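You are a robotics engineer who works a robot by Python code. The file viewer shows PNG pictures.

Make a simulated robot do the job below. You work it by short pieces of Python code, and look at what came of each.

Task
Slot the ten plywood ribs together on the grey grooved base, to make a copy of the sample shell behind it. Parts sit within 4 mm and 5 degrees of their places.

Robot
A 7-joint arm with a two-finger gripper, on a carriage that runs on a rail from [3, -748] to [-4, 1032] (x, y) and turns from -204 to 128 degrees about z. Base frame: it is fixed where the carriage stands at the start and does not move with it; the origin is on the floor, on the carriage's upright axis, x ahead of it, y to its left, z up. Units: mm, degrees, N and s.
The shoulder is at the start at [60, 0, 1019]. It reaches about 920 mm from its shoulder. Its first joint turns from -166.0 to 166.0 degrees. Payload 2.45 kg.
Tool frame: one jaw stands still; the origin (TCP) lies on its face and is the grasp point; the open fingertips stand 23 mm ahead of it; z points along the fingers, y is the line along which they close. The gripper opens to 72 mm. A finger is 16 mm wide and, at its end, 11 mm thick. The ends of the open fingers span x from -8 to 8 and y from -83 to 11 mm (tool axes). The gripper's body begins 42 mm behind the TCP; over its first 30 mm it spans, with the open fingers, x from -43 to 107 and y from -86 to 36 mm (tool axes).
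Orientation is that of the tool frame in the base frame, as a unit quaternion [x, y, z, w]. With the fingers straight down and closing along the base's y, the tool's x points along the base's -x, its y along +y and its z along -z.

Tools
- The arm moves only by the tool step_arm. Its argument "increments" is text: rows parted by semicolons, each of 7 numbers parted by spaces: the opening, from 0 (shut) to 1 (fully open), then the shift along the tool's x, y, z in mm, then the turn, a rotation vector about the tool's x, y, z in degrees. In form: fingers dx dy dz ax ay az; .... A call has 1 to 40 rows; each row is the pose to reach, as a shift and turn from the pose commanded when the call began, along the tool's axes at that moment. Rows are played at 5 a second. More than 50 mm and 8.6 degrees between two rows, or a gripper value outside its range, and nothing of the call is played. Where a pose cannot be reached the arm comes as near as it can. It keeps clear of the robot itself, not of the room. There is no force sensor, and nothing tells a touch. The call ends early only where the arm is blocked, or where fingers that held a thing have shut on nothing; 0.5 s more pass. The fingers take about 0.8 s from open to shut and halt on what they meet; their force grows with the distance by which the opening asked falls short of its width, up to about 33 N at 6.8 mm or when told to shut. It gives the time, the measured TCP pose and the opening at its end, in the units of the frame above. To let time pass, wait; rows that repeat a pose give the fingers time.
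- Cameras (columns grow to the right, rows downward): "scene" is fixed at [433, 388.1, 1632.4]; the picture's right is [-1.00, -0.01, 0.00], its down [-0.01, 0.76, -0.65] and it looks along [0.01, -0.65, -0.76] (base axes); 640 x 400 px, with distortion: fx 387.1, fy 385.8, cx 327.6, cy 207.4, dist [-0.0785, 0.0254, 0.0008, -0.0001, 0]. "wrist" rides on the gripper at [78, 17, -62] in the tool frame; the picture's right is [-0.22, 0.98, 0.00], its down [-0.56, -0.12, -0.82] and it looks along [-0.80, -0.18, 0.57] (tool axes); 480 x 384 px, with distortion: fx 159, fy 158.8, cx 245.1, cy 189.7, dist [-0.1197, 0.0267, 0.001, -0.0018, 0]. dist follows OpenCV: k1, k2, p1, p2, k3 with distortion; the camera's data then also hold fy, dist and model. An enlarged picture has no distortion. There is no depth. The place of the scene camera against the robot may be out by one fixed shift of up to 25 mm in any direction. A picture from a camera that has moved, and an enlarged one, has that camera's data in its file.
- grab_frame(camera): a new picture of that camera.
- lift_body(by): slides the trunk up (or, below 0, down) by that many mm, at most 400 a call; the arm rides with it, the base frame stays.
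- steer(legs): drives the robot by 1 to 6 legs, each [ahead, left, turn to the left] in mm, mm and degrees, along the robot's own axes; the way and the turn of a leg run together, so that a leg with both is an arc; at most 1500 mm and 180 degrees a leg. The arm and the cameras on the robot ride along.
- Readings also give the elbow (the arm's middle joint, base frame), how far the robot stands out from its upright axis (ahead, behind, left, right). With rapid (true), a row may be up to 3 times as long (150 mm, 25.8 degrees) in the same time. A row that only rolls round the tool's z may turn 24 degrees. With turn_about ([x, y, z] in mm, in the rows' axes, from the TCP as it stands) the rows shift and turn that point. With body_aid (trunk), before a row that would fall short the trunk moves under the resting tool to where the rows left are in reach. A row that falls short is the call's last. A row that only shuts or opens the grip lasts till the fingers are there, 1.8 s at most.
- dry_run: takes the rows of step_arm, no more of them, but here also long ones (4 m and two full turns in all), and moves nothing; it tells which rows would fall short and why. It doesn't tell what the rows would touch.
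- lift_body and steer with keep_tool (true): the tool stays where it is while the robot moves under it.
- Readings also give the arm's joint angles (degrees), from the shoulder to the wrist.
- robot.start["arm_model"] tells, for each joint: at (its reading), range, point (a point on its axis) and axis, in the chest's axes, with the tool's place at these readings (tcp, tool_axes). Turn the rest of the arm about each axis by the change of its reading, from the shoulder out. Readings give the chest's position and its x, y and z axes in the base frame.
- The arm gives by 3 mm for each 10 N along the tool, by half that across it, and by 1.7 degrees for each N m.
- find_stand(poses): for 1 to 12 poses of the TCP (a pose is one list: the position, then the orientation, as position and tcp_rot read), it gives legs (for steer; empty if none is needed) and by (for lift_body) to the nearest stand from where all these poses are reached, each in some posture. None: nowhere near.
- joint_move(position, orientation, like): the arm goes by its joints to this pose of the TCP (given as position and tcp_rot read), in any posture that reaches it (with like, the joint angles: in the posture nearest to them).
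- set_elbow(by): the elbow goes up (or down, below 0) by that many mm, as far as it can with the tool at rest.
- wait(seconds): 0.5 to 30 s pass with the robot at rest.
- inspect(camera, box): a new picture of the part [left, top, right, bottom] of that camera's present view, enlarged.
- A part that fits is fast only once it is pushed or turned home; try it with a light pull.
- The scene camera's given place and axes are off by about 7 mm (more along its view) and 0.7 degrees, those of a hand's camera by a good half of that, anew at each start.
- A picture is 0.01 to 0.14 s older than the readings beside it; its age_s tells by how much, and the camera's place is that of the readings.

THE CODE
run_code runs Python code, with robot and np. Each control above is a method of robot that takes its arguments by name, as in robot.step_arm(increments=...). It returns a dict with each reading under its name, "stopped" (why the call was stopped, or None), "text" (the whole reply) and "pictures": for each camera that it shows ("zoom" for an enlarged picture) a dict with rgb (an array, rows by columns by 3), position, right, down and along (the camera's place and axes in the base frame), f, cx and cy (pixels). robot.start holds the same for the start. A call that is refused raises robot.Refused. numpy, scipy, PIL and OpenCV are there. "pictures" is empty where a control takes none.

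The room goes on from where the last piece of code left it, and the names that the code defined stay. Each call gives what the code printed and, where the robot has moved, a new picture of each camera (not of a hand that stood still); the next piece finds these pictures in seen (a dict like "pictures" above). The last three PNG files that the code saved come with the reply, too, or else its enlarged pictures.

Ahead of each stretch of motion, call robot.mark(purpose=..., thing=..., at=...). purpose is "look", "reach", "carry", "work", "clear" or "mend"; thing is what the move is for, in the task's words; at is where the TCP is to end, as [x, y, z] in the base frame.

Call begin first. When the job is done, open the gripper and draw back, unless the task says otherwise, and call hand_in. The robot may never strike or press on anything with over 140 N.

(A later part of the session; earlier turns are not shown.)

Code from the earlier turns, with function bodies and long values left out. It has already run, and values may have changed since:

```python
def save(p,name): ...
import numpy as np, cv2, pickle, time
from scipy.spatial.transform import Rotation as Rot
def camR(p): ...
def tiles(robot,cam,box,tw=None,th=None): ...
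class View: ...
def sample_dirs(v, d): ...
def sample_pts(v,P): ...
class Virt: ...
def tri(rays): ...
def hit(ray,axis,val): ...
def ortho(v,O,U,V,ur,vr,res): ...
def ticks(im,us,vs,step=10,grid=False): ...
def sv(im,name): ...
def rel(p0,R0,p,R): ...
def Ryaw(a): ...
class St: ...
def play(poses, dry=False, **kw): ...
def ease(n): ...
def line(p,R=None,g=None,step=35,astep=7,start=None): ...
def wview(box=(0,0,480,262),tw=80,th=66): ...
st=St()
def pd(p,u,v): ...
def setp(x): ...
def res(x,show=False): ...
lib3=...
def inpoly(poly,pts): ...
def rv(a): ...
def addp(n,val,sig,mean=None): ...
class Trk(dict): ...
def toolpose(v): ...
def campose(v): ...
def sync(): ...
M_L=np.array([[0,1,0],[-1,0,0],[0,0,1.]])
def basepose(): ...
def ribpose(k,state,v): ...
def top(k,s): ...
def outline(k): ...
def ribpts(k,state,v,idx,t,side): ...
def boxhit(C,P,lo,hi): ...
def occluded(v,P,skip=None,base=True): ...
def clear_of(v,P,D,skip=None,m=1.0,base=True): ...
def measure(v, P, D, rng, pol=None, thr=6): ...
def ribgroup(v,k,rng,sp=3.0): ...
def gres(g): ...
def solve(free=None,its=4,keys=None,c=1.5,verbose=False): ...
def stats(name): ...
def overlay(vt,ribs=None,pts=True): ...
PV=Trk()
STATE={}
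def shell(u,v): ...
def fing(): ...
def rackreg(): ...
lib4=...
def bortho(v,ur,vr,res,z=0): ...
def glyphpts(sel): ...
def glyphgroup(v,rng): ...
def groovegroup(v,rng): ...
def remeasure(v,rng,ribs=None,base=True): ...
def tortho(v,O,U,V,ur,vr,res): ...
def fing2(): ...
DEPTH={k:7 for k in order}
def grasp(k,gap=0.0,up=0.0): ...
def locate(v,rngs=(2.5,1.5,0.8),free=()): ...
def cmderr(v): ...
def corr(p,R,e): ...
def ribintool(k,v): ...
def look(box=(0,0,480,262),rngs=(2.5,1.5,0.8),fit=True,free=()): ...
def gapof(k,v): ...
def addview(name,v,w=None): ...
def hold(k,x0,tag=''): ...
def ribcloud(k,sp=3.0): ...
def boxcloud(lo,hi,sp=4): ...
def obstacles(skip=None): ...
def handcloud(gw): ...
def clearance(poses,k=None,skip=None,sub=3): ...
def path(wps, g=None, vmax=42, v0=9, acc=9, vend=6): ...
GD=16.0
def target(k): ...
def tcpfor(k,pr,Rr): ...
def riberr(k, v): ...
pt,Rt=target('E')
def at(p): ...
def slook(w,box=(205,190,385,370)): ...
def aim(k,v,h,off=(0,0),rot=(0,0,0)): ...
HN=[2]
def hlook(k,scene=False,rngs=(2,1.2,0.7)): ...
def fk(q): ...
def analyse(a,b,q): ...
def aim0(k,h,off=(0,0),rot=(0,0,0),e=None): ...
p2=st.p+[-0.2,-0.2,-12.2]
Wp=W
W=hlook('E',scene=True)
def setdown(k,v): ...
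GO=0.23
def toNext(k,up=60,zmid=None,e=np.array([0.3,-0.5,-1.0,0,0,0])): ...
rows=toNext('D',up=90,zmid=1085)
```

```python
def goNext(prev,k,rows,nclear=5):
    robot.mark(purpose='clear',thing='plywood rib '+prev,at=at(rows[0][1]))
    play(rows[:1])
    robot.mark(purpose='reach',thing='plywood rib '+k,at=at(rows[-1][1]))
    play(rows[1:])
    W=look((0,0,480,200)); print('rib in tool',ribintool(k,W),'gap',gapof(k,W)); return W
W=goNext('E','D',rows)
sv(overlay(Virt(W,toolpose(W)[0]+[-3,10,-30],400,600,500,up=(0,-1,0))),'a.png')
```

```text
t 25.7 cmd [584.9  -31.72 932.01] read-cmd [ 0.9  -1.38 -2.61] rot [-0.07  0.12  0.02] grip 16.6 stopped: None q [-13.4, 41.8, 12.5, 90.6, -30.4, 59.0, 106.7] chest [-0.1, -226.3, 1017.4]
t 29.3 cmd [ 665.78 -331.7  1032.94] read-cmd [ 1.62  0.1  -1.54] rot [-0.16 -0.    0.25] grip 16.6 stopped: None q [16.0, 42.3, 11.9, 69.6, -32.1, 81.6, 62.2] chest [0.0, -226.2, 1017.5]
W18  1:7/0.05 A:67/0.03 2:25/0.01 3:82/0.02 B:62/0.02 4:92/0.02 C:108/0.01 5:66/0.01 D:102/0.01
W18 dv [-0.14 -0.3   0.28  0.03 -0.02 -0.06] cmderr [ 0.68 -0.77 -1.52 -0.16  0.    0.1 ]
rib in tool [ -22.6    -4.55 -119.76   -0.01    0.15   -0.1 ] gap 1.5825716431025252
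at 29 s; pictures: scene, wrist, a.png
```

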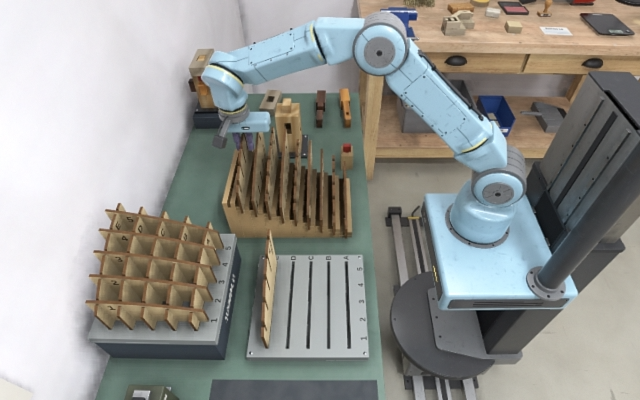

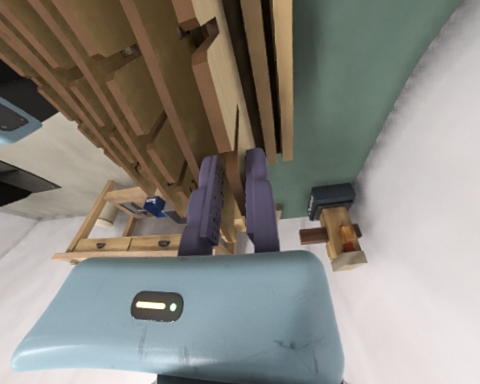

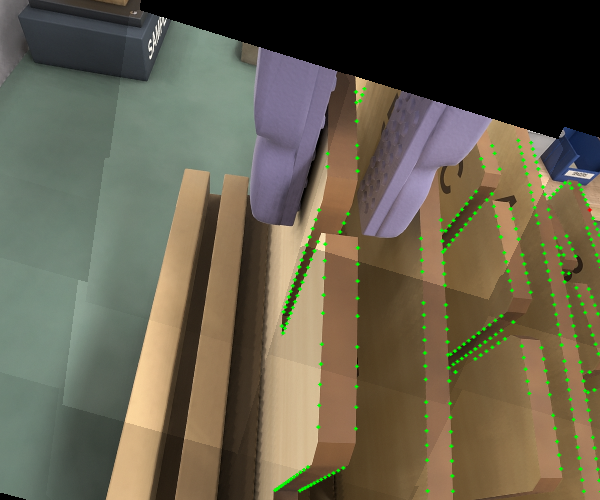

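```python
def grip(k,W):
    g=gapof(k,W); x0=ribintool(k,W); x0[1]=-3.2
    p=st.p+st.R.apply([0,-(g-0.2),0])
    r=play(([(GO,p,st.R)] if abs(g-0.2)>0.5 else [])+[(0,p,st.R)])
    hold(k,x0,str(HN[0])); HN[0]+=1; nm=STATE[k]+k
    W=look((0,0,480,200),free=(nm,)); print('inhand',PV[nm])
    x=PV[nm].copy(); x[1]=-3.3; x[3]=-0.07; x[5]=0.36; hold(k,x,str(HN[0])); HN[0]+=1
    return W
W=grip('D',W)
TILT=2.0
def tilted(k,depth,s,n=0,tilt=None,e=None):
    tilt=TILT if tilt is None else tilt
    return aim0(k,GD-depth+107.5*np.sin(np.radians(tilt)),off=(s,n),rot=(0,tilt,0),e=e)
E0=np.array([0.5,-0.9,-1.0,-0.07,0.07,0.05])
ph,Rh=tilted('D',-2.5,-2.0)
z=st.p[2]+80
rows=path([(st.p+[0,0,80],st.R,(50,60)),(np.array([663,-125,z]),st.R,60),(np.r_[ph[:2],z],Rh,(45,45)),(ph,Rh,0)],g=0,v0=7,acc=7,vmax=38,vend=4)
print(len(rows)); clearance(rows,'D'); sv(np.zeros((8,8,3),np.uint8),'a.png')
```

```text
t 30.2 cmd [ 664.4  -331.7  1032.94] read-cmd [ 0.5  -0.3  -1.74] rot [-0.08  0.08  0.  ] grip 6.0 stopped: None q [16.0, 42.1, 11.9, 69.9, -32.0, 81.5, 62.2] chest [0.0, -226.2, 1017.5]
W19  1:7/0.05 A:67/0.02 2:25/0.01 3:87/0.02 B:67/0.02 4:93/0.02 C:121/0.02 5:82/0.02 D:97/0.01
W19 dv [ 0.65  0.08  0.37 -0.07 -0.03  0.06] cmderr [ 1.03 -0.21 -1.51 -0.16 -0.    0.09]
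inhand [ -21.94   -3.21 -119.74   -0.05    0.1     0.08]
20
fingers [13, 14, 24, 45, 60, 60, 60, 60, 60, 60, 60, 60, 60, 60, 60, 45, 29, 26, 26, 26]
body    [50, 59, 60, 60, 60, 60, 60, 60, 60, 60, 60, 60, 60, 60, 60, 60, 60, 52, 41, 37]
rib     [1, 1, 12, 24, 25, 25, 25, 25, 24, 25, 34, 36, 34, 34, 39, 39, 35, 18, 7, 4]
at 30 s; pictures: scene, wrist, a.png
```

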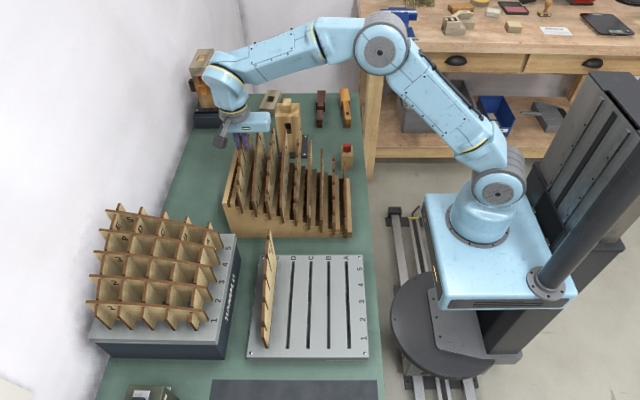

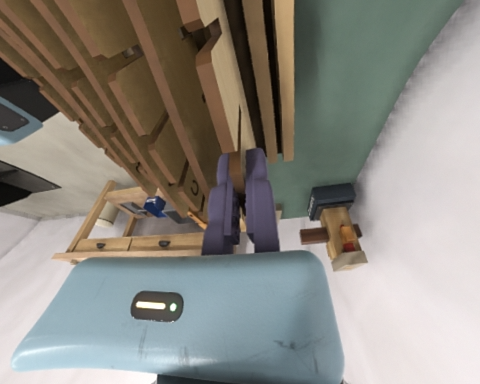

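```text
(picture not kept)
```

```python
def ends(k,v):
    e=riberr(k,v); R=rv(e[3:]); a=e[:3]+R@[107.5,0,0]; b=e[:3]+R@[-107.5,0,0]; print('far',a,'near',b); return a,b
robot.mark(purpose='carry',thing='plywood rib D',at=at(tcpfor('D',*target('D'))[0]))
r=play(rows)
W=hlook('D',scene=True); ends('D',W)
sv(overlay(Virt(W,target('D')[0]+[0,-30,60],450,640,640,up=(0,-1,0))),'a.png')
```

```text
t 34.6 cmd [541.02 -33.7  948.24] read-cmd [ 0.78  0.8  -0.74] rot [0.04 0.33 0.33] grip 6.0 stopped: None q [-11.0, 35.3, 14.9, 100.7, -23.3, 52.1, 106.0] chest [0.4, -225.4, 1019.0]
W20  1:25/0.05 D:144/0.02 E:197/0.03 gl:356/0.03 gr:18/0.14
W20 dv [ 0.46 -0.36 -0.05 -0.02 -0.04 -0.06] cmderr [ 0.75  0.54 -0.7  -0.01  0.27  0.31]
S20  D:139/0.04 E:121/0.11 gl:300/0.04 gr:170/0.07
inhand [ -21.76   -3.23 -119.79   -0.05    0.01    0.39]
RIBERR [-3.37 -0.2  22.55 -0.18  1.97  0.29]
far [104.07   0.34  18.85] near [-110.8    -0.74   26.25]
at 35 s; pictures: scene, wrist, a.png
```

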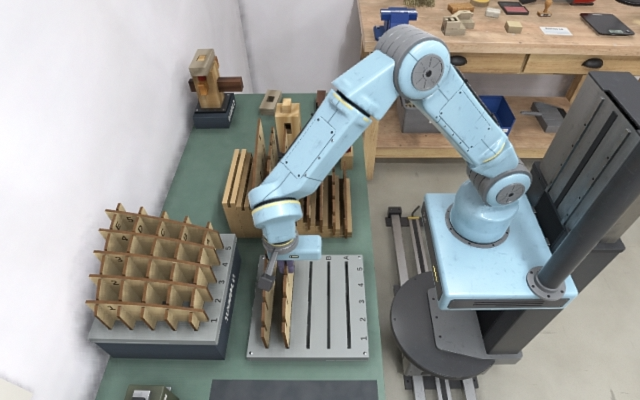

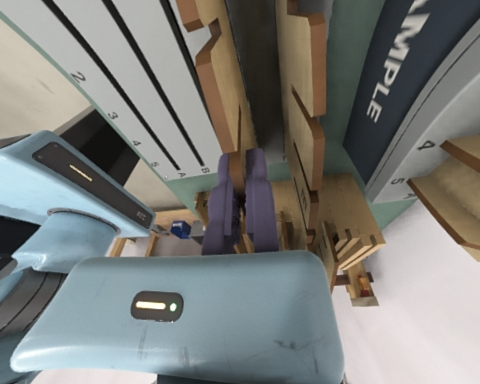

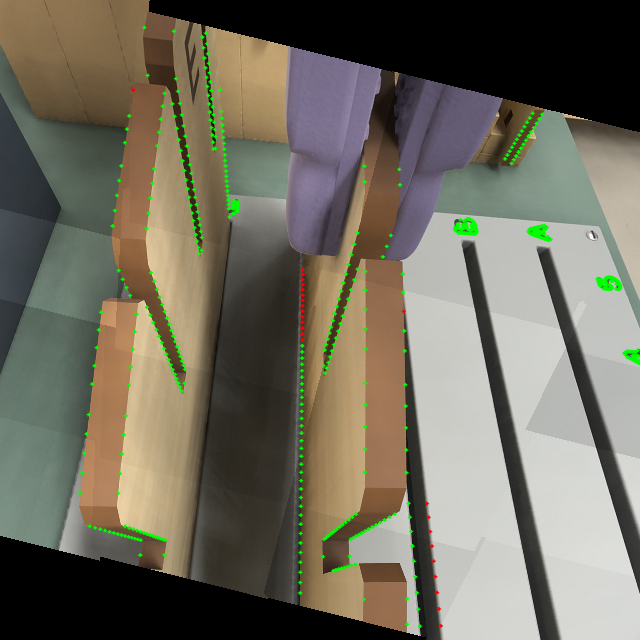

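```python
def freshset():
    out=[]
    for kk,s in list(STATE.items()):
        if s.startswith('set'):
            x=PV[s+kk].copy(); STATE[kk]='set%d'%HN[0]; HN[0]+=1
            addp(STATE[kk]+kk,x,[.3,.3,.15,.05,.8,.15] if kk in 'ABCDE' else [.3,.3,.3,.8,.15,.15]); out.append(STATE[kk]+kk)
    return out
def hlook(k,scene=True,rngs=(2,1.2,0.7)):
    fr=freshset()
    if k: hold(k,PV[STATE[k]+k].copy(),str(HN[0])); HN[0]+=1; nm=STATE[k]+k; fr.append(nm)
    W=look((0,0,480,200),free=tuple(fr),rngs=rngs)
    if scene:
        S=slook(W)
        for rng in (1.2,0.7):
            remeasure(S,rng,ribs=[kk for kk in STATE if not STATE[kk].startswith('rack')]); solve(free=lambda n:n in fr+['v'+W.name,'gw'+S.name],keys=lambda kk:kk[0] in (W.name,S.name))
        stats(S.name); W.S=S
    if k: print('inhand',PV[nm]); print('RIBERR',riberr(k,W)); ends(k,W)
    return W
def setribs(W):
    for kk,s in STATE.items():
        if s.startswith('set'): print('  set',kk,riberr(kk,W))
W=hlook('D'); setribs(W)
def blank(): sv(np.zeros((8,8,3),np.uint8),'a.png')
blank()
```

```text
W21  1:25/0.06 D:143/0.02 E:198/0.01 gl:354/0.02 gr:18/0.03
W21 dv [ 0.25 -0.25 -0.06 -0.04 -0.09 -0.02] cmderr [ 0.54  0.64 -0.71 -0.03  0.22  0.35]
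S21  D:140/0.04 E:121/0.04 gl:300/0.04 gr:170/0.07
inhand [ -21.82   -3.22 -119.7    -0.05    0.03    0.36]
RIBERR [-3.41 -0.24 22.6  -0.17  2.    0.27]
far [104.02   0.25  18.85] near [-110.84   -0.74   26.36]
  set E [-0.23  0.29 -0.28  0.04 -0.    0.04]
at 35 s; pictures: a.png
```

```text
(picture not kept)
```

```python
Wp=W
r=play(line(st.p+[-0.15,-0.5,-4.8],step=2.5))
W=hlook('D'); analyse(Wp,W,st.log[-1][5]); blank()
```

```text
t 35.2 cmd [540.87 -34.2  943.44] read-cmd [ 0.23  1.   -0.64] rot [0.04 0.33 0.33] grip 6.0 stopped: None q [-11.0, 35.6, 14.8, 101.0, -23.2, 51.4, 106.1] chest [0.4, -225.4, 1019.0]
W22  1:22/0.05 D:133/0.01 E:194/0.01 gl:338/0.02 gr:20/0.05
W22 dv [ 0.54 -0.57  0.79 -0.04 -0.07  0.07] cmderr [ 0.79 -0.08  0.33 -0.    0.27  0.32]
S22  D:139/0.03 E:119/0.04 gl:300/0.04 gr:170/0.07
inhand [ -21.79   -3.25 -119.66   -0.06    0.02    0.34]
RIBERR [-2.28 -0.31 18.92 -0.2   2.    0.24]
far [105.16   0.14  15.17] near [-109.71   -0.75   22.67]
W21 W22 cmd [-0.15 -0.5  -4.8   0.    0.    0.  ] act [-0.01 -1.14 -3.73  0.01  0.02 -0.01] 
   qcmd [-0.02  0.39 -0.09  0.29  0.08 -0.79  0.3 ] 
   qact [ 0.09  0.29 -0.06  0.26  0.08 -0.62  0.15]
at 35 s; pictures: scene, wrist, a.png
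```

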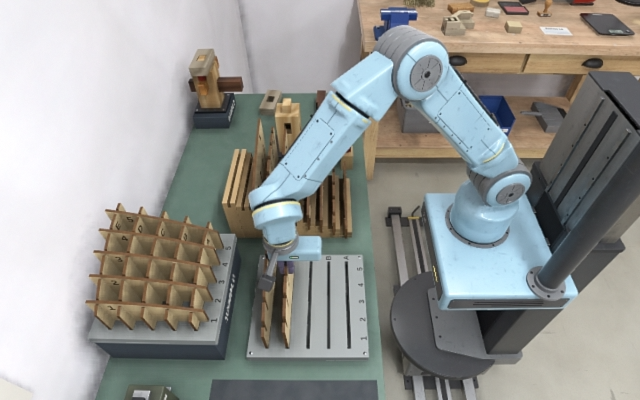

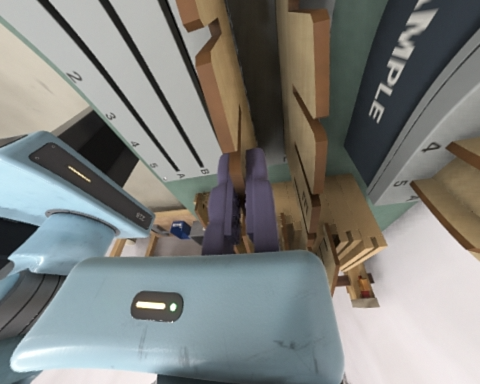

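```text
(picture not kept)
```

```python
E0=np.array([0.6,-0.1,-0.6,-0.02,0.18,0.2])
def settle_rows(k,n=0.1):
    return [(0,)+tilted(k,3.5,-1.8,n),(0,)+tilted(k,6,-1.2,n),(0,)+tilted(k,6.5,1.2,n),(0,)+tilted(k,6.5,1.3,n,tilt=1.0),(0,)+tilted(k,6.5,1.3,n,tilt=0),(0,)+tilted(k,8,0.8,n,tilt=0)]
rows=settle_rows('D'); print([np.round(x[1]-st.p,1).tolist() for x in rows])
Wp=W
r=play(rows)
W=hlook('D'); blank()
```

```text
[[0.1, -0.5, -1.7], [0.1, -1.1, -4.2], [0.1, -3.5, -4.7], [0.1, -1.5, -6.2], [0.1, 0.5, -7.6], [0.1, 1.0, -9.1]]
t 36.7 cmd [540.98 -33.16 934.31] read-cmd [ 0.42 -0.54 -0.91] rot [-0.26 -0.03  0.13] grip 6.0 stopped: None q [-13.2, 36.4, 12.8, 101.3, -24.6, 50.5, 108.6] chest [0.4, -225.3, 1019.1]
W23  1:22/0.06 D:98/0.01 E:184/0.01 gl:340/0.02 gr:33/0.06
W23 dv [-0.53  0.44  0.46  0.06 -0.04 -0.01] cmderr [-0.26  0.04 -0.44 -0.1  -0.09  0.14]
S23  D:93/0.03 E:100/0.04 gl:287/0.04 gr:158/0.08
inhand [ -21.92   -3.15 -119.78    0.01    0.1     0.47]
RIBERR [ 0.73 -0.02  8.01  0.34  0.02  0.04]
far [108.23   0.06   7.97] near [-106.77   -0.1     8.05]
at 37 s; pictures: scene, wrist, a.png
```

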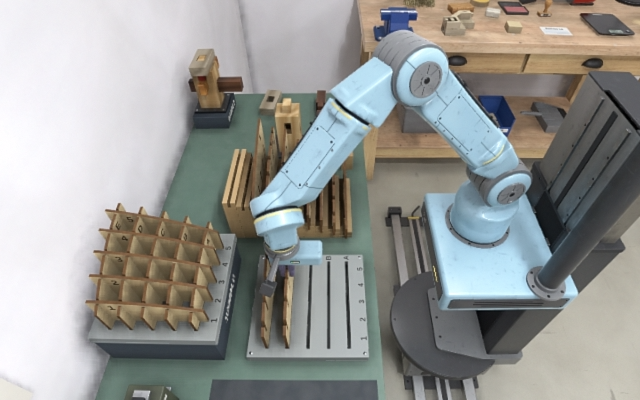

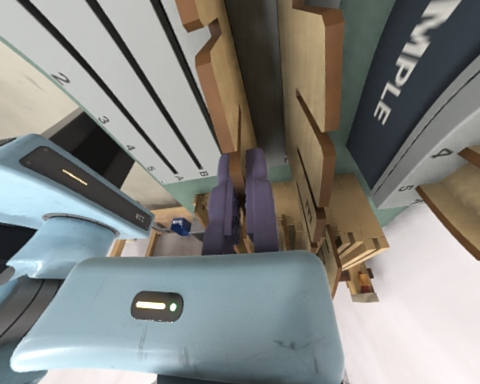

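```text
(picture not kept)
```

```python
def home(k,W,s=-0.2,press=2.2):
    e=riberr(k,W); Rt=target(k)[1]
    p=st.p+Rt@[s-e[0],np.radians(e[3])*100*0.7,-(e[2]+0.2+press)]
    robot.mark(purpose='work',thing='plywood rib '+k,at=at(p))
    play(line(p,step=4.5)); return hlook(k)
W=home('D',W); setribs(W); blank()
```

```text
t 37.7 cmd [541.38 -32.22 923.9 ] read-cmd [-0.48 -0.68  1.3 ] rot [-0.1   0.13  0.13] grip 6.0 stopped: None q [-13.5, 37.3, 12.5, 101.3, -24.5, 49.6, 109.0] chest [0.1, -225.7, 1019.2]
W24  1:18/0.06 D:95/0.01 E:164/0.01 gl:339/0.02 gr:43/0.10
W24 dv [ 0.56  0.6   0.44 -0.02 -0.04  0.05] cmderr [-0.39 -0.71  1.65 -0.15  0.03  0.12]
S24  D:86/0.04 E:93/0.03 gl:287/0.04 gr:154/0.08
inhand [ -21.93   -3.16 -119.74    0.01    0.1     0.47]
RIBERR [ 0.64 -0.   -0.28  0.21 -0.03  0.02]
far [108.14   0.04  -0.22] near [-106.86   -0.05   -0.33]
  set E [-0.27  0.27 -0.32  0.05  0.01  0.04]
at 38 s; pictures: scene, wrist, a.png
```

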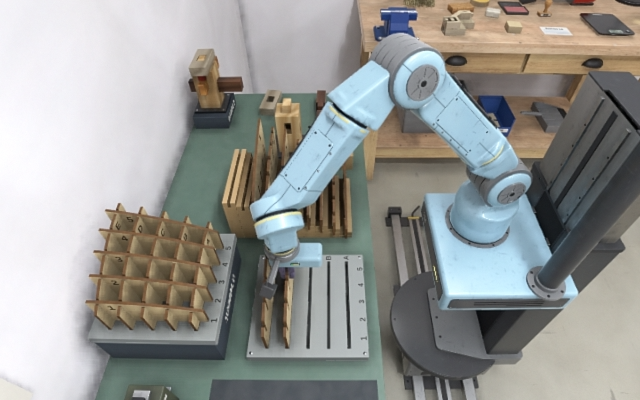

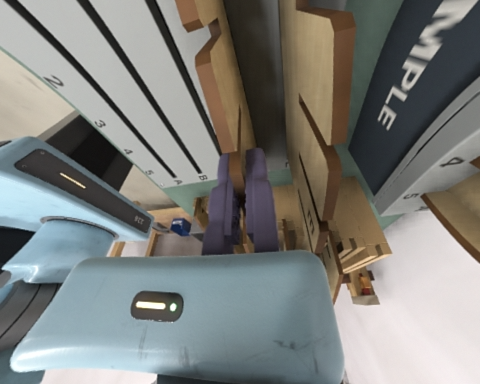

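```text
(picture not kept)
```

```python
def grasp(k,gap=0.0,up=0.0):
    p,Rr=ribpose(k,STATE[k],None)
    return p+Rr@np.array([22,3+gap,top(k,22)-DEPTH[k]+up]), Ryaw(-90+PV[STATE[k]+k][5]-0.35)
setdown('D',W)
ER=np.array([0.7,-0.5,-1.3,-0.1,0.05,0.05])
rows=toNext('C',up=90,zmid=1060,e=ER); print(len(rows)); clearance(rows);
```

```text
17
fingers [0, 1, 3, 4, 15, 38, 54, 60, 60, 60, 58, 47, 29, 9, 3, 1, 1]
body    [15, 16, 23, 39, 60, 60, 60, 60, 60, 60, 60, 60, 60, 51, 30, 18, 13]
at 38 s; pictures: none, as the robot has not moved
```

```python
W=goNext('D','C',rows)
def okgrasp(k,W):
    x=ribintool(k,W); return -0.5<gapof(k,W)<4 and abs(x[0]+22)<3 and np.abs(x[3:]).max()<1
assert okgrasp('C',W)
W=grip('C',W)
def carryL(k,lift,ymid=-115):
    ph,Rh=tilted(k,-2.0,-2.0); z=st.p[2]+lift
    return path([(st.p+[0,0,lift],st.R,(lift-24,50)),(np.array([st.p[0]-1,ymid,z]),st.R,45),(np.r_[ph[:2],max(z-25,ph[2]+40)],Rh,(40,45)),(ph,Rh,0)],g=0,v0=7,acc=7,vmax=38,vend=4)
rows=carryL('C',110); print(len(rows)); clearance(rows,'C'); blank()
```

```text
t 38.3 cmd [541.38 -32.22 923.9 ] read-cmd [-0.18 -0.08 -1.8 ] rot [-0.18  0.05  0.13] grip 16.7 stopped: None q [-13.5, 37.5, 12.5, 101.4, -24.5, 49.2, 109.2] chest [0.2, -225.5, 1019.0]
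t 41.8 cmd [ 601.41 -331.99  996.7 ] read-cmd [ 1.29 -0.61 -0.9 ] rot [-0.1   0.05 -0.01] grip 16.7 stopped: None q [17.3, 35.2, 9.8, 89.9, -24.5, 65.1, 66.9] chest [0.4, -225.5, 1018.8]
W25  1:12/0.03 A:81/0.02 2:66/0.02 3:83/0.02 B:86/0.02 4:74/0.01 C:93/0.01 5:138/0.03
W25 dv [-0.8   1.05  0.19 -0.04  0.02 -0.02] cmderr [ 0.26 -0.36 -0.79 -0.1   0.05 -0.08]
rib in tool [ -21.85   -3.96 -110.19   -0.01    0.01    0.48] gap 0.7588981294726134
t 42.7 cmd [ 600.85 -331.98  996.7 ] read-cmd [-0.45 -0.12 -1.9 ] rot [-0.1   0.05 -0.01] grip 6.2 stopped: None q [17.3, 35.0, 9.8, 90.1, -24.5, 65.0, 67.0] chest [0.3, -225.5, 1018.8]
W26  1:12/0.03 A:81/0.02 2:68/0.02 3:84/0.02 B:96/0.01 4:82/0.01 C:88/0.01 5:138/0.03
W26 dv [-0.35 -0.45  0.59 -0.02 -0.   -0.05] cmderr [-0.19 -0.58 -1.23 -0.09  0.06 -0.09]
inhand [ -21.89   -3.14 -109.74    0.01   -0.07    0.31]
20
fingers [13, 13, 13, 16, 40, 60, 60, 60, 60, 60, 60, 60, 60, 60, 60, 43, 28, 25, 25, 25]
body    [15, 24, 40, 60, 60, 60, 60, 60, 60, 60, 60, 60, 60, 60, 60, 60, 60, 51, 41, 37]
rib     [1, 1, 12, 25, 26, 26, 26, 26, 26, 32, 35, 35, 34, 31, 36, 38, 35, 17, 7, 3]
at 43 s; pictures: scene, wrist, a.png
```

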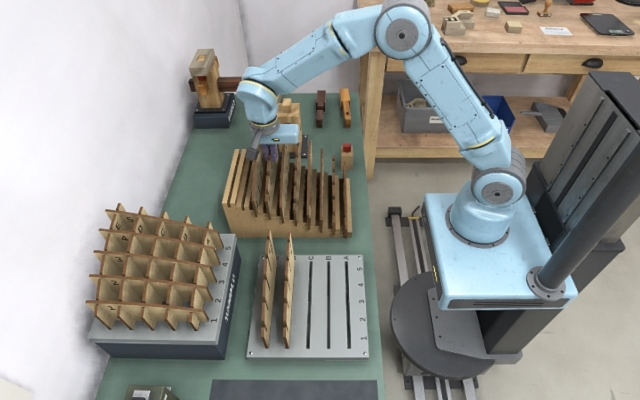

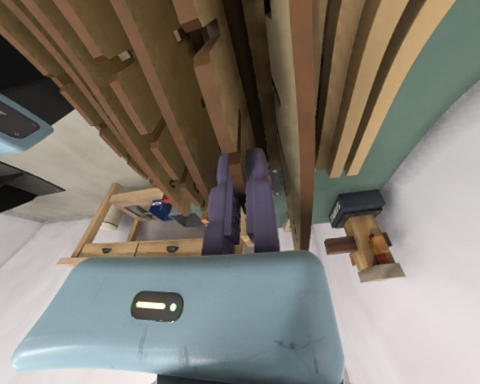

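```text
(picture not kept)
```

```python
def carry(k,rows):
    robot.mark(purpose='carry',thing='plywood rib '+k,at=at(tcpfor(k,*target(k))[0]))
    play(rows); return hlook(k)
W=carry('C',rows); setribs(W); blank()
```

```text
t 47.1 cmd [496.93 -34.63 937.3 ] read-cmd [ 0.57 -1.77 -2.1 ] rot [ 0.01  0.05 -0.1 ] grip 6.2 stopped: None q [-12.2, 31.8, 14.6, 110.7, -20.9, 43.9, 110.9] chest [0.4, -225.4, 1019.3]
W27  C:135/0.01 D:188/0.01 E:165/0.01 gl:263/0.02 gr:22/0.08
W27 dv [-0.31  0.46 -0.45 -0.02  0.05  0.02] cmderr [-0.69 -1.61 -2.61 -0.03  0.12 -0.09]
S27  C:128/0.03 D:110/0.05 E:175/0.03 gl:223/0.03 gr:80/0.06
inhand [ -21.91   -3.25 -109.63   -0.06   -0.06    0.4 ]
RIBERR [-0.47 -0.93 19.86  0.03  2.02 -0.28]
far [106.96  -1.44  16.07] near [-107.9    -0.41   23.66]
  set D [ 0.49  0.14 -0.26  0.03 -0.02  0.04]
  set E [-0.27  0.24 -0.33 -0.    0.02  0.03]
at 47 s; pictures: scene, wrist, a.png
```

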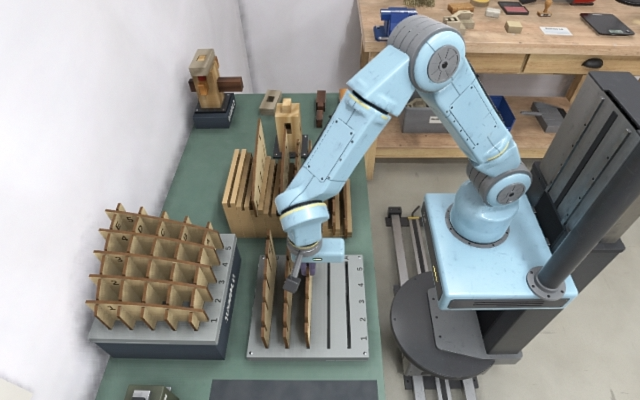

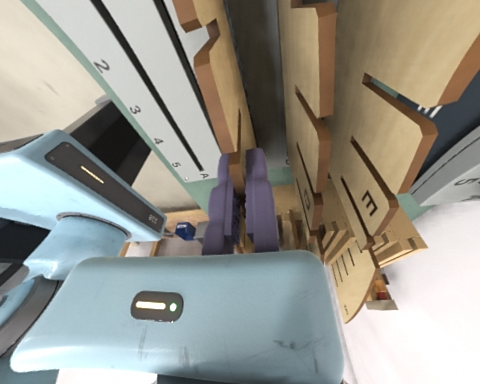

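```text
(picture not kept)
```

```python
Wp=W
r=play([(0,st.p+[1.3,1.0,0],st.R),(0,st.p+[1.5,1.2,-1.5],st.R)])
W=hlook('C'); analyse(Wp,W,st.log[-1][5]); blank()
```

```text
t 47.8 cmd [498.43 -33.43 935.8 ] read-cmd [-0.83 -0.87 -1.6 ] rot [ 0.01  0.05 -0.1 ] grip 6.2 stopped: None q [-12.3, 32.0, 14.6, 110.4, -21.0, 44.0, 111.0] chest [0.4, -225.4, 1019.3]
W28  C:134/0.01 D:188/0.01 E:166/0.01 gl:265/0.02 gr:28/0.10
W28 dv [ 0.23 -0.22 -0.11  0.    0.    0.06] cmderr [-0.91 -1.75 -1.31 -0.03  0.08 -0.07]
S28  C:127/0.04 D:106/0.05 E:157/0.04 gl:230/0.03 gr:78/0.06
inhand [ -21.83   -3.3  -109.65   -0.09   -0.11    0.4 ]
RIBERR [-1.47  0.35 19.62  0.05  1.97 -0.24]
far [105.96  -0.1   15.93] near [-108.91    0.79   23.32]
W27 W28 cmd [ 1.5  1.2 -1.5  0.   0.   0. ] act [ 1.25  1.1  -0.21 -0.   -0.04  0.03] 
   qcmd [-0.14  0.34 -0.06 -0.32 -0.06 -0.02  0.1 ] 
   qact [-0.12  0.17 -0.03 -0.29 -0.08  0.1   0.03]
at 48 s; pictures: scene, wrist, a.png
```

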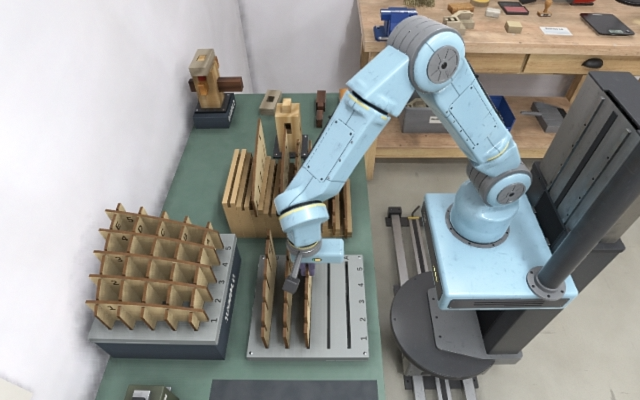

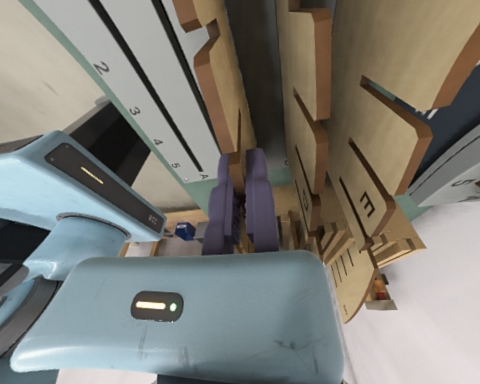

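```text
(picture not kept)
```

```python
Wp=W
r=play([(0,st.p+[0.15,0.2,-2.2],st.R)])
W=hlook('C'); analyse(Wp,W,st.log[-1][5]); blank()
```

```text
t 48.4 cmd [498.58 -33.23 933.6 ] read-cmd [ 0.02 -0.97 -1.3 ] rot [ 0.01  0.05 -0.1 ] grip 6.2 stopped: None q [-12.4, 32.3, 14.5, 110.4, -20.9, 43.6, 111.2] chest [0.3, -225.5, 1019.3]
W29  C:113/0.01 D:182/0.01 E:162/0.01 gl:263/0.02 gr:32/0.10
W29 dv [-0.44  0.27  0.84 -0.06  0.05  0.02] cmderr [-0.97 -1.03 -1.16 -0.02  0.08 -0.05]
S29  C:127/0.07 D:104/0.04 E:157/0.03 gl:230/0.03 gr:76/0.06
inhand [ -21.95   -3.14 -109.71    0.     -0.04    0.38]
RIBERR [-2.52  0.59 17.49  0.13  2.04 -0.24]
far [104.91   0.14  13.66] near [-109.95    1.04   21.32]
W28 W29 cmd [ 0.15  0.2  -2.2   0.    0.    0.  ] act [ 0.11  0.92 -2.07  0.    0.01  0.02] 
   qcmd [-0.07  0.24 -0.07  0.05  0.01 -0.33  0.17] 
   qact [-0.15  0.26 -0.06 -0.02 -0.   -0.27  0.21]
at 48 s; pictures: scene, wrist, a.png
```

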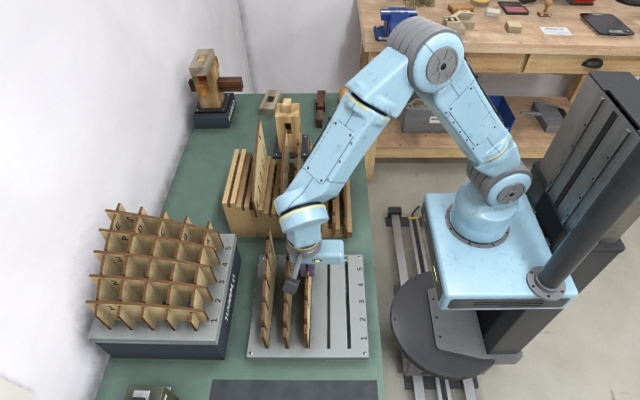

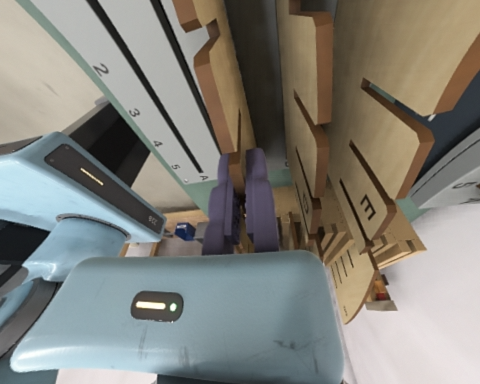

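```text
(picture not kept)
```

```python
E0=np.array([-0.7,-1.0,-1.3,-0.02,0.08,0.0])
def settle_home(k):
    rows=settle_rows(k); play(rows); W=hlook(k); e=riberr(k,W)
    if e[2]<10.5 and abs(e[4])<0.5: W=home(k,W,s=0.4); setribs(W)
    return W
W=settle_home('C'); blank()
```

```text
t 49.9 cmd [498.29 -32.71 925.06] read-cmd [-0.09  0.21 -0.76] rot [ 0.17 -0.04 -0.2 ] grip 6.2 stopped: None q [-14.6, 33.2, 12.8, 110.0, -22.6, 44.0, 112.9] chest [0.4, -225.4, 1019.3]
W30  C:93/0.01 D:164/0.01 E:147/0.01 gl:268/0.02 gr:41/0.21
W30 dv [-0.29 -0.16  0.41 -0.04 -0.04  0.02] cmderr [-0.57 -0.23  0.19  0.11 -0.03 -0.17]
S30  C:87/0.03 D:87/0.03 E:152/0.03 gl:223/0.03 gr:68/0.06
inhand [ -21.97   -3.31 -109.71   -0.06   -0.02    0.51]
RIBERR [-0.25  0.37  9.55  0.03  0.17 -0.05]
far [107.25   0.27   9.24] near [-107.75    0.46    9.86]
t 50.9 cmd [498.32 -33.35 913.11] read-cmd [ 0.08 -0.35  1.19] rot [ 0.09 -0.12 -0.2 ] grip 6.2 stopped: None q [-14.9, 34.1, 12.3, 110.4, -22.5, 42.4, 113.6] chest [-0.0, -225.6, 1019.5]
W31  C:91/0.01 D:154/0.01 E:114/0.01 gl:269/0.02 gr:51/0.24
W31 dv [-0.27  0.35  0.51 -0.07  0.01  0.02] cmderr [-0.75 -0.14  2.41  0.05 -0.06 -0.17]
S31  C:78/0.03 D:81/0.03 E:152/0.03 gl:222/0.03 gr:64/0.06
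inhand [ -21.83   -3.3  -109.74   -0.07   -0.1     0.48]
RIBERR [ 0.57  0.29 -0.24  0.06  0.02 -0.09]
far [108.07   0.13  -0.28] near [-106.93    0.45   -0.2 ]
  set D [ 0.44  0.13 -0.34  0.03  0.    0.05]
  set E [-0.28  0.19 -0.44 -0.04  0.02  0.03]
at 51 s; pictures: scene, wrist, a.png
```

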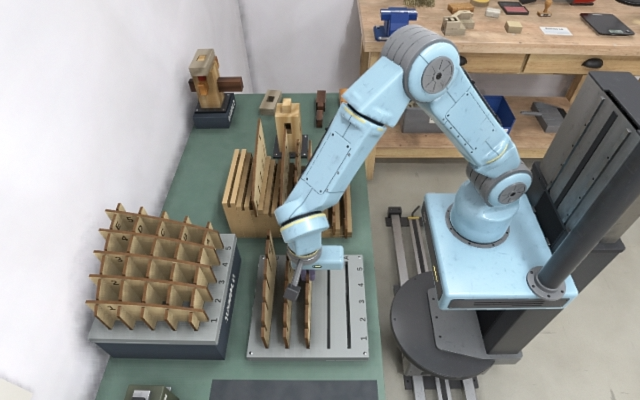

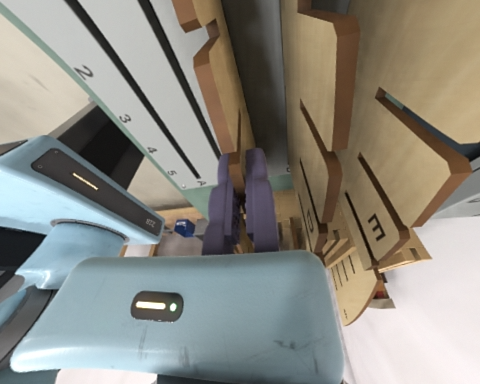

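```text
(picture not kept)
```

```python
exec(lib4.replace('<0.45*(C[2]','<0.33*(C[2]'))
setdown('C',W); DEPTH['B']=4; DEPTH['A']=5
ER=np.array([0.3,-0.5,-1.1,-0.1,0.05,0.0])
rows=toNext('B',up=90,zmid=1030,e=ER); print(len(rows)); clearance(rows);
```

```text
17
fingers [1, 2, 4, 4, 14, 35, 49, 53, 60, 60, 51, 40, 22, 9, 3, 2, 1]
body    [14, 16, 22, 38, 60, 60, 60, 60, 60, 60, 60, 60, 60, 47, 26, 14, 9]
at 51 s; pictures: none, as the robot has not moved
```

```python
W=goNext('C','B',rows)
assert okgrasp('B',W)
W=grip('B',W)
E0=np.array([-0.6,-0.7,-1.4,-0.02,0.08,0.0])
rows=carryL('B',122); print(len(rows)); clearance(rows,'B'); blank()
```

```text
t 51.5 cmd [498.32 -33.35 913.11] read-cmd [-1.52  0.65 -1.91] rot [ 0.09 -0.12 -0.2 ] grip 16.8 stopped: None q [-15.0, 34.4, 12.2, 110.6, -22.4, 41.9, 113.8] chest [0.2, -225.5, 1019.2]
t 55.2 cmd [ 537.81 -332.27  960.39] read-cmd [ 1.29 -0.13 -1.49] rot [ 0.06 -0.11 -0.2 ] grip 16.8 stopped: None q [19.9, 30.8, 10.3, 106.1, -20.7, 50.9, 71.1] chest [-0.0, -226.2, 1020.1]
W32  1:34/0.02 A:92/0.03 2:69/0.02 3:73/0.02 B:82/0.02 4:128/0.03 5:91/0.03
W32 dv [-0.24  0.76  0.92 -0.06  0.11 -0.05] cmderr [ 0.5  -0.24 -0.46  0.   -0.04 -0.24]
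rib in tool [ -21.52   -4.84 -100.13   -0.12   -0.1     0.59] gap 1.4136073438614987
t 56.1 cmd [ 536.59 -332.26  960.39] read-cmd [ 2.41  0.16 -2.79] rot [ 0.06 -0.11 -0.2 ] grip 5.7 stopped: None q [19.8, 30.7, 10.2, 106.5, -20.7, 50.5, 71.3] chest [-0.0, -226.1, 1020.1]
W33  1:33/0.03 A:96/0.03 2:84/0.02 3:82/0.02 B:73/0.01 4:124/0.03 5:91/0.03
W33 dv [-0.66  0.36  0.93 -0.14  0.04 -0.05] cmderr [ 0.6   0.59 -1.67 -0.02 -0.03 -0.24]
inhand [-20.64  -3.37 -98.87  -0.12  -0.17   0.45]
20
fingers [13, 13, 13, 13, 33, 60, 60, 60, 60, 60, 60, 60, 60, 60, 60, 43, 27, 24, 24, 24]
body    [11, 20, 35, 57, 60, 60, 60, 60, 60, 60, 60, 60, 60, 60, 60, 60, 60, 54, 43, 40]
rib     [1, 0, 11, 25, 26, 26, 26, 26, 29, 35, 38, 38, 38, 33, 34, 37, 35, 18, 7, 4]
at 56 s; pictures: scene, wrist, a.png
```

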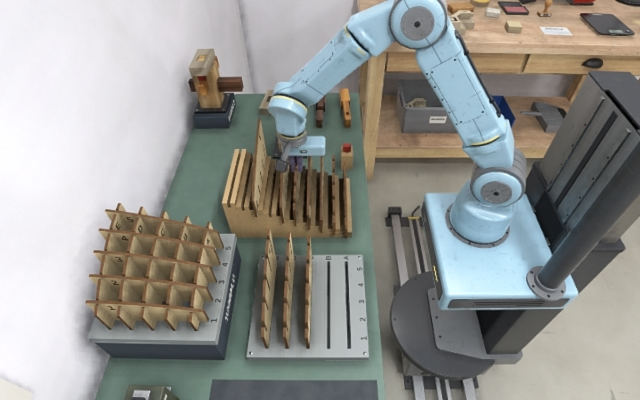

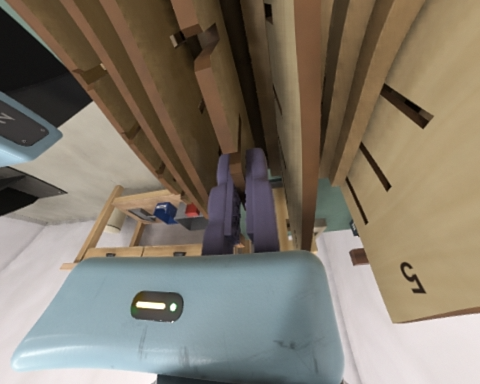

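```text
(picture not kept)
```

```python
W=carry('B',rows); setribs(W); blank()
```

```text
t 60.4 cmd [454.14 -32.75 927.27] read-cmd [-0.24  0.15 -0.07] rot [-0.25 -0.06  0.11] grip 5.7 stopped: None q [-13.1, 29.1, 16.1, 118.5, -20.8, 38.1, 116.5] chest [0.9, -225.7, 1018.9]
W34  3:3/0.24 B:123/0.01 C:170/0.01 D:164/0.01 E:55/0.01 gl:212/0.02
W34 dv [ 0.75 -0.49  0.27 -0.01 -0.01  0.01] cmderr [-0.16 -0.67  0.76 -0.16 -0.02  0.05]
S34  B:40/0.03 C:93/0.03 D:237/0.06 E:361/0.05 gl:116/0.04 gr:38/0.04
inhand [-20.52  -3.24 -98.79  -0.08  -0.25   0.43]
RIBERR [-1.66  0.7  23.97  0.04  1.8   0.11]
far [105.79   0.91  20.58] near [-109.1     0.5    27.35]
  set C [ 0.65  0.29 -0.25  0.04  0.02 -0.01]
  set D [ 0.47  0.08 -0.38 -0.01  0.02  0.02]
  set E [-0.22  0.2  -0.42 -0.02  0.02 -0.  ]
at 60 s; pictures: scene, wrist, a.png
```

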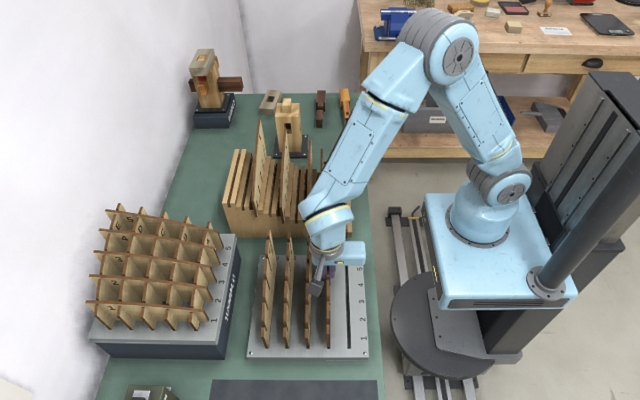

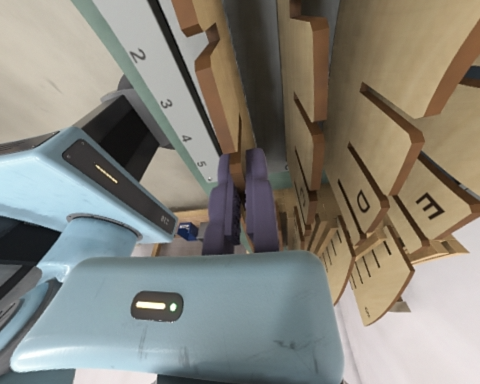

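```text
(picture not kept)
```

```python
def enter(k,W,depth=1.3,n0=0.12,s0=105.5):
    a,b=ends(k,W); Rt=target(k)[1]; d=Rt@[s0-a[0],n0-a[1],(GD-depth)-a[2]]
    play([(0,st.p+d*[1,1,0.5],st.R),(0,st.p+d,st.R)]); W2_=hlook(k); analyse(W,W2_,st.log[-1][5]); return W2_
W=enter('B',W,depth=1.0); blank()
```

```text
far [105.79   0.91  20.58] near [-109.1     0.5    27.35]
t 61.1 cmd [453.34 -32.46 921.69] read-cmd [ 0.66  0.26 -1.79] rot [-0.25 -0.06  0.11] grip 5.7 stopped: None q [-13.4, 29.6, 15.7, 118.9, -20.8, 36.9, 117.1] chest [1.0, -225.8, 1018.9]
W35  B:106/0.03 C:147/0.01 D:150/0.01 E:34/0.01 gl:212/0.02
W35 dv [-0.23  0.09  0.77  0.06 -0.02 -0.04] cmderr [-0.13 -1.07  0.29 -0.16 -0.05  0.02]
S35  B:66/0.12 C:88/0.03 D:249/0.05 E:361/0.05 gl:116/0.04 gr:40/0.04
inhand [-20.97  -2.55 -99.44   0.42   0.1    0.45]
RIBERR [-2.02  0.68 17.28  0.6   2.15  0.09]
far [105.41   0.87  13.25] near [-109.44    0.49   21.32]
W34 W35 cmd [-0.79  0.29 -5.58  0.    0.    0.  ] act [-0.84 -0.12 -6.05  0.   -0.07 -0.03] 
   qcmd [-0.29  0.57 -0.27  0.33 -0.02 -1.05  0.62] 
   qact [-0.3   0.58 -0.32  0.42 -0.02 -1.25  0.71]
at 61 s; pictures: scene, wrist, a.png
```

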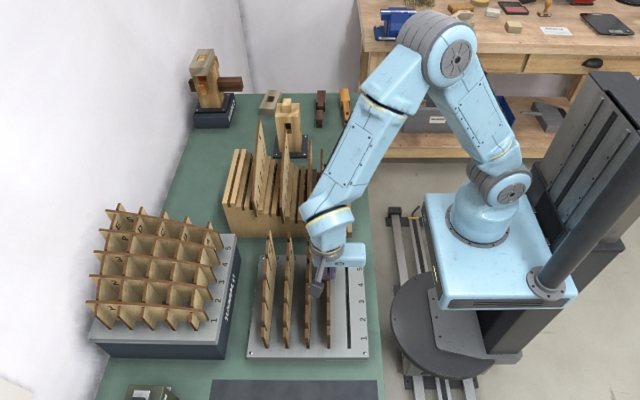

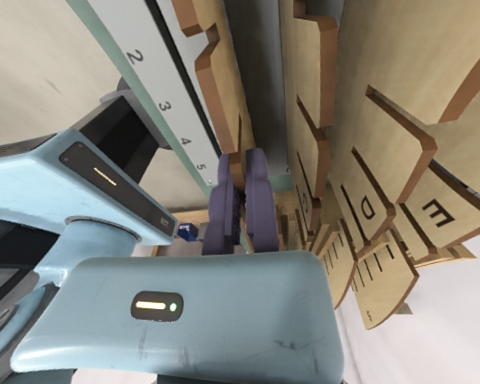

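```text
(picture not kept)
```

```python
src=lib3[lib3.index('def ribgroup'):lib3.index('def gres')].replace("    keep&=((P-C)@R)[:,2]>5\n","    keep&=((P-C)@R)[:,2]>5\n    if not state.startswith('rack'): keep&=P[:,2]>PV['base'][2]+12\n")
exec(src)
PV[STATE['B']+'B'][:]=[-20.52,-3.24,-98.79,-0.08,-0.25,0.43]
def hold(k,x0,tag=''):
    STATE[k]='hand'+tag; addp('hand'+tag+k,x0,[3,.5,3,.4,2,.7])
W=hlook('B'); blank()
```

```text
W36  B:82/0.01 C:146/0.02 D:150/0.01 E:34/0.01 gl:212/0.02
W36 dv [-0.22  0.1   0.76  0.06 -0.02 -0.04] cmderr [-0.12 -1.07  0.28 -0.16 -0.05  0.02]
S36  B:39/0.03 C:82/0.02 D:241/0.05 E:352/0.05 gl:115/0.04 gr:57/0.05
inhand [-20.59  -3.17 -98.86  -0.04  -0.19   0.43]
RIBERR [-1.61  0.07 17.83  0.13  1.86  0.07]
far [105.83   0.21  14.33] near [-109.05   -0.08   21.32]
at 61 s; pictures: a.png
```

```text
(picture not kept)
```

```python
E0=np.array([-0.3,-0.7,-0.3,-0.08,0.0,0.0])
W=settle_home('B')
assert abs(riberr('B',W)[2])<0.8
setdown('B',W)
rows=toNext('A',up=80,zmid=1000,e=ER); print(len(rows)); clearance(rows); blank()
```

```text
t 62.5 cmd [453.83 -32.11 913.19] read-cmd [ 0.57 -0.29 -1.19] rot [ 0.28 -0.08  0.18] grip 5.7 stopped: None q [-15.4, 30.8, 13.9, 118.5, -22.1, 36.9, 118.6] chest [1.0, -225.7, 1018.9]
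W37  B:82/0.01 C:137/0.01 D:122/0.01 E:17/0.01 gl:212/0.02
W37 dv [-0.16 -0.18  0.84  0.08 -0.   -0.02] cmderr [ 0.11 -1.25 -0.21  0.26 -0.01  0.07]
S37  B:34/0.05 C:69/0.02 D:200/0.04 E:352/0.05 gl:115/0.04 gr:36/0.04
inhand [-20.66  -3.27 -98.9   -0.1   -0.15   0.39]
RIBERR [ 0.71  0.45  8.21 -0.08  0.42 -0.  ]
far [108.2    0.45   7.42] near [-106.79    0.45    9.  ]
t 63.5 cmd [453.72 -31.8  902.57] read-cmd [ 1.48 -0.6   2.43] rot [-0.12  0.    0.02] grip 5.7 stopped: None q [-16.3, 31.8, 13.1, 118.6, -22.3, 35.8, 119.6] chest [0.6, -225.8, 1019.1]
W38  B:82/0.01 C:127/0.02 D:97/0.01 E:5/0.01 gl:212/0.02
W38 dv [-0.15  0.34  0.58  0.02  0.03  0.  ] cmderr [ 0.26 -0.1   2.13 -0.09 -0.03  0.05]
S38  B:31/0.06 C:68/0.02 D:198/0.04 E:353/0.05 gl:115/0.04 gr:32/0.04
inhand [-20.54  -3.36 -98.94  -0.15  -0.22   0.4 ]
RIBERR [-0.04  0.44 -0.25 -0.11 -0.02  0.  ]
far [107.46   0.45  -0.21] near [-107.54    0.44   -0.29]
  set C [ 0.68  0.26 -0.35  0.01  0.02 -0.01]
  set D [ 0.47  0.02 -0.45 -0.05  0.02  0.03]
  set E [-0.2   0.2  -0.36 -0.02  0.01 -0.01]
16
fingers [1, 1, 3, 3, 20, 36, 45, 49, 60, 55, 46, 31, 9, 3, 2, 1]
body    [17, 18, 25, 42, 60, 60, 60, 60, 60, 60, 60, 60, 36, 19, 18, 19]
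at 64 s; pictures: scene, wrist, a.png
```

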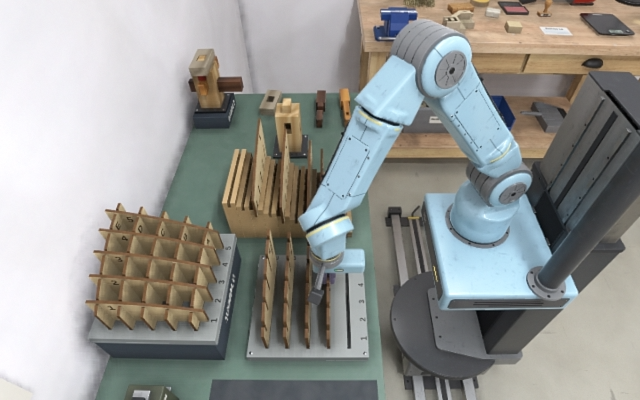

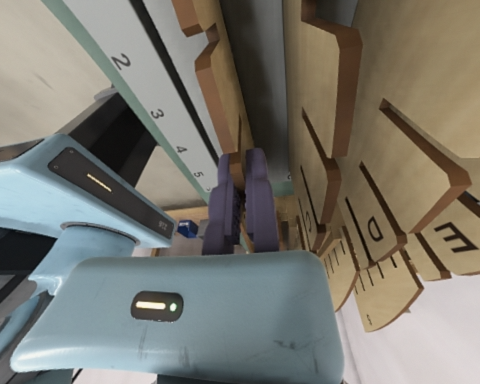

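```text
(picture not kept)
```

```python
def cyl(r,z0,z1):
    a=np.linspace(0,2*np.pi,60); return np.vstack([np.c_[r*np.cos(a),r*np.sin(a),np.full(60,z)] for z in np.arange(z0,z1+.1,8)]+[np.c_[rr*np.cos(a),rr*np.sin(a),np.full(60,z1)] for rr in np.arange(20,r,8)])
_BODY=np.vstack([boxcloud([-43,-88,-75],[25,38,-42]),boxcloud([60,-5,-90],[107,38,-42]),cyl(45,-115,-72),cyl(90,-200,-118)])
def handcloud(gw):
    return np.vstack([boxcloud([-8,0,-42],[8,13,23],3),boxcloud([-8,-gw-13,-42],[8,-gw,23],3)]),_BODY
c=clearance(rows); assert c[:,1].min()>7
W=goNext('B','A',rows)
assert okgrasp('A',W)
W=grip('A',W)
E0=np.array([-0.2,-0.7,-0.6,-0.05,0.0,0.03])
ph,Rh=tilted('A',-2.0,-2.0); z=st.p[2]+52
rows=path([(st.p+[0,0,52],st.R,(28,50)),(np.array([st.p[0]-3,-100,z]),st.R,30),(np.r_[ph[:2],ph[2]+40],Rh,(25,25)),(ph,Rh,0)],g=0,v0=7,acc=7,vmax=36,vend=4)
print(len(rows)); clearance(rows,'A'); blank()
```

```text
fingers [1, 1, 3, 3, 20, 36, 45, 49, 60, 55, 46, 31, 9, 3, 2, 1]
body    [17, 18, 25, 42, 60, 60, 60, 60, 60, 60, 60, 60, 36, 19, 18, 19]
t 64.1 cmd [453.72 -31.8  902.57] read-cmd [ 0.48 -0.1  -2.07] rot [-0.12  0.    0.02] grip 16.7 stopped: None q [-16.4, 32.2, 13.0, 118.6, -22.3, 35.4, 119.8] chest [0.7, -225.8, 1018.8]
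t 67.5 cmd [ 441.79 -332.71  904.72] read-cmd [ 2.51 -0.19  0.68] rot [ 0.06  0.05 -0.04] grip 16.7 stopped: None q [22.6, 27.7, 8.7, 126.5, -16.4, 30.5, 75.1] chest [1.0, -225.8, 1018.4]
W39  1:62/0.03 A:70/0.03 2:99/0.05 3:80/0.08 4:8/0.07
W39 dv [-0.3  -0.34  0.21 -0.04 -0.02  0.  ] cmderr [ 1.32 -1.14  0.97  0.09  0.02  0.07]
rib in tool [-22.31  -5.49 -84.79  -0.11  -0.21   0.28] gap 2.237317296603025
t 68.4 cmd [ 439.76 -332.7   904.72] read-cmd [0.24 0.7  0.18] rot [ 0.06  0.05 -0.04] grip 6.1 stopped: None q [22.5, 27.4, 8.7, 127.1, -16.4, 30.2, 75.3] chest [0.9, -225.7, 1018.4]
W40  1:70/0.02 A:61/0.01 2:97/0.06 3:87/0.06 4:4/0.15
W40 dv [ 0.8  -0.01  0.43 -0.07 -0.   -0.03] cmderr [ 0.87 -0.08  0.58  0.03  0.08  0.01]
inhand [-21.34  -3.01 -84.29   0.05  -0.26   0.27]
15
fingers [13, 14, 14, 15, 23, 30, 39, 37, 22, 20, 21, 24, 25, 25, 25]
body    [21, 22, 28, 42, 54, 60, 60, 60, 60, 60, 60, 60, 54, 43, 39]
rib     [0, 1, 10, 20, 17, 10, 11, 11, 11, 14, 21, 31, 18, 7, 3]
at 68 s; pictures: scene, wrist, a.png
```

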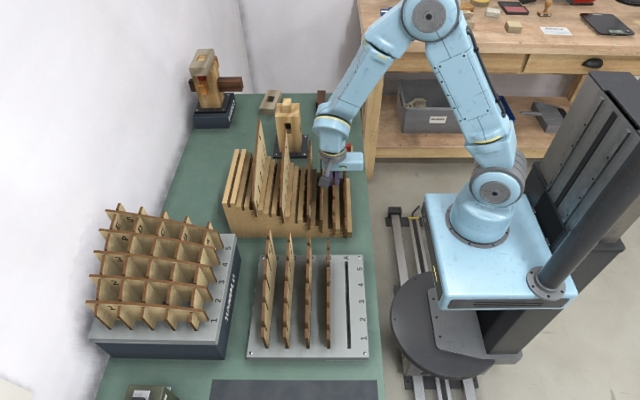

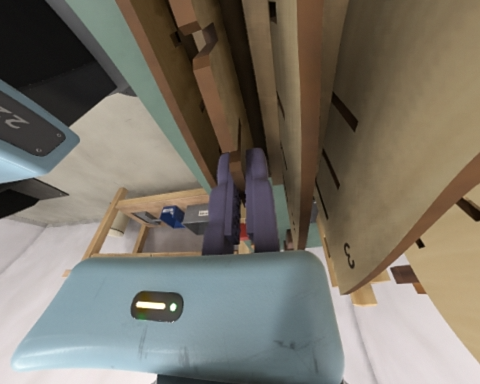

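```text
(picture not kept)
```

```python
z=st.p[2]+85
rows=path([(st.p+[0,0,85],st.R,(45,35)),(np.array([ph[0]+2,-255,z]),st.R,40),(np.r_[ph[:2],ph[2]+50],Rh,(60,35)),(ph,Rh,0)],g=0,v0=7,acc=7,vmax=38,vend=4)
print(len(rows)); c=clearance(rows,'A'); assert c[3:-3,2].min()>16
W=carry('A',rows); setribs(W); blank()
```

```text
16
fingers [13, 14, 14, 17, 38, 58, 60, 60, 57, 45, 41, 35, 27, 25, 25, 25]
body    [21, 22, 28, 46, 60, 60, 60, 60, 60, 60, 60, 60, 60, 54, 43, 39]
rib     [0, 1, 10, 24, 23, 25, 25, 26, 28, 31, 36, 38, 34, 17, 7, 3]
t 71.9 cmd [409.74 -33.22 911.85] read-cmd [ 0.56 -0.08 -1.85] rot [0.03 0.27 0.14] grip 6.1 stopped: None q [-15.8, 27.5, 15.2, 126.5, -18.6, 30.3, 121.2] chest [1.0, -225.7, 1019.1]
W41  A:70/0.01 B:136/0.02 C:132/0.01 D:34/0.02 gl:95/0.03
W41 dv [ 0.41 -0.49  1.34  0.02 -0.01  0.04] cmderr [ 0.68 -0.56 -0.63  0.08  0.13  0.15]
S41  A:71/0.04 B:34/0.07 C:296/0.04 D:328/0.05 E:351/0.05 gl:161/0.04 gr:10/0.05
inhand [-21.31  -3.16 -84.33  -0.08  -0.27   0.37]
RIBERR [-2.29  0.85 21.84 -0.2   2.14  0.11]
far [105.13   1.04  17.82] near [-109.72    0.65   25.86]
  set B [-0.    0.35 -0.25  0.06 -0.02 -0.01]
  set C [ 0.7   0.25 -0.4   0.    0.02 -0.02]
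  set D [ 0.52  0.05 -0.45 -0.03  0.03  0.01]
  set E [-0.15  0.22 -0.35 -0.01  0.01 -0.01]
at 72 s; pictures: scene, wrist, a.png
```

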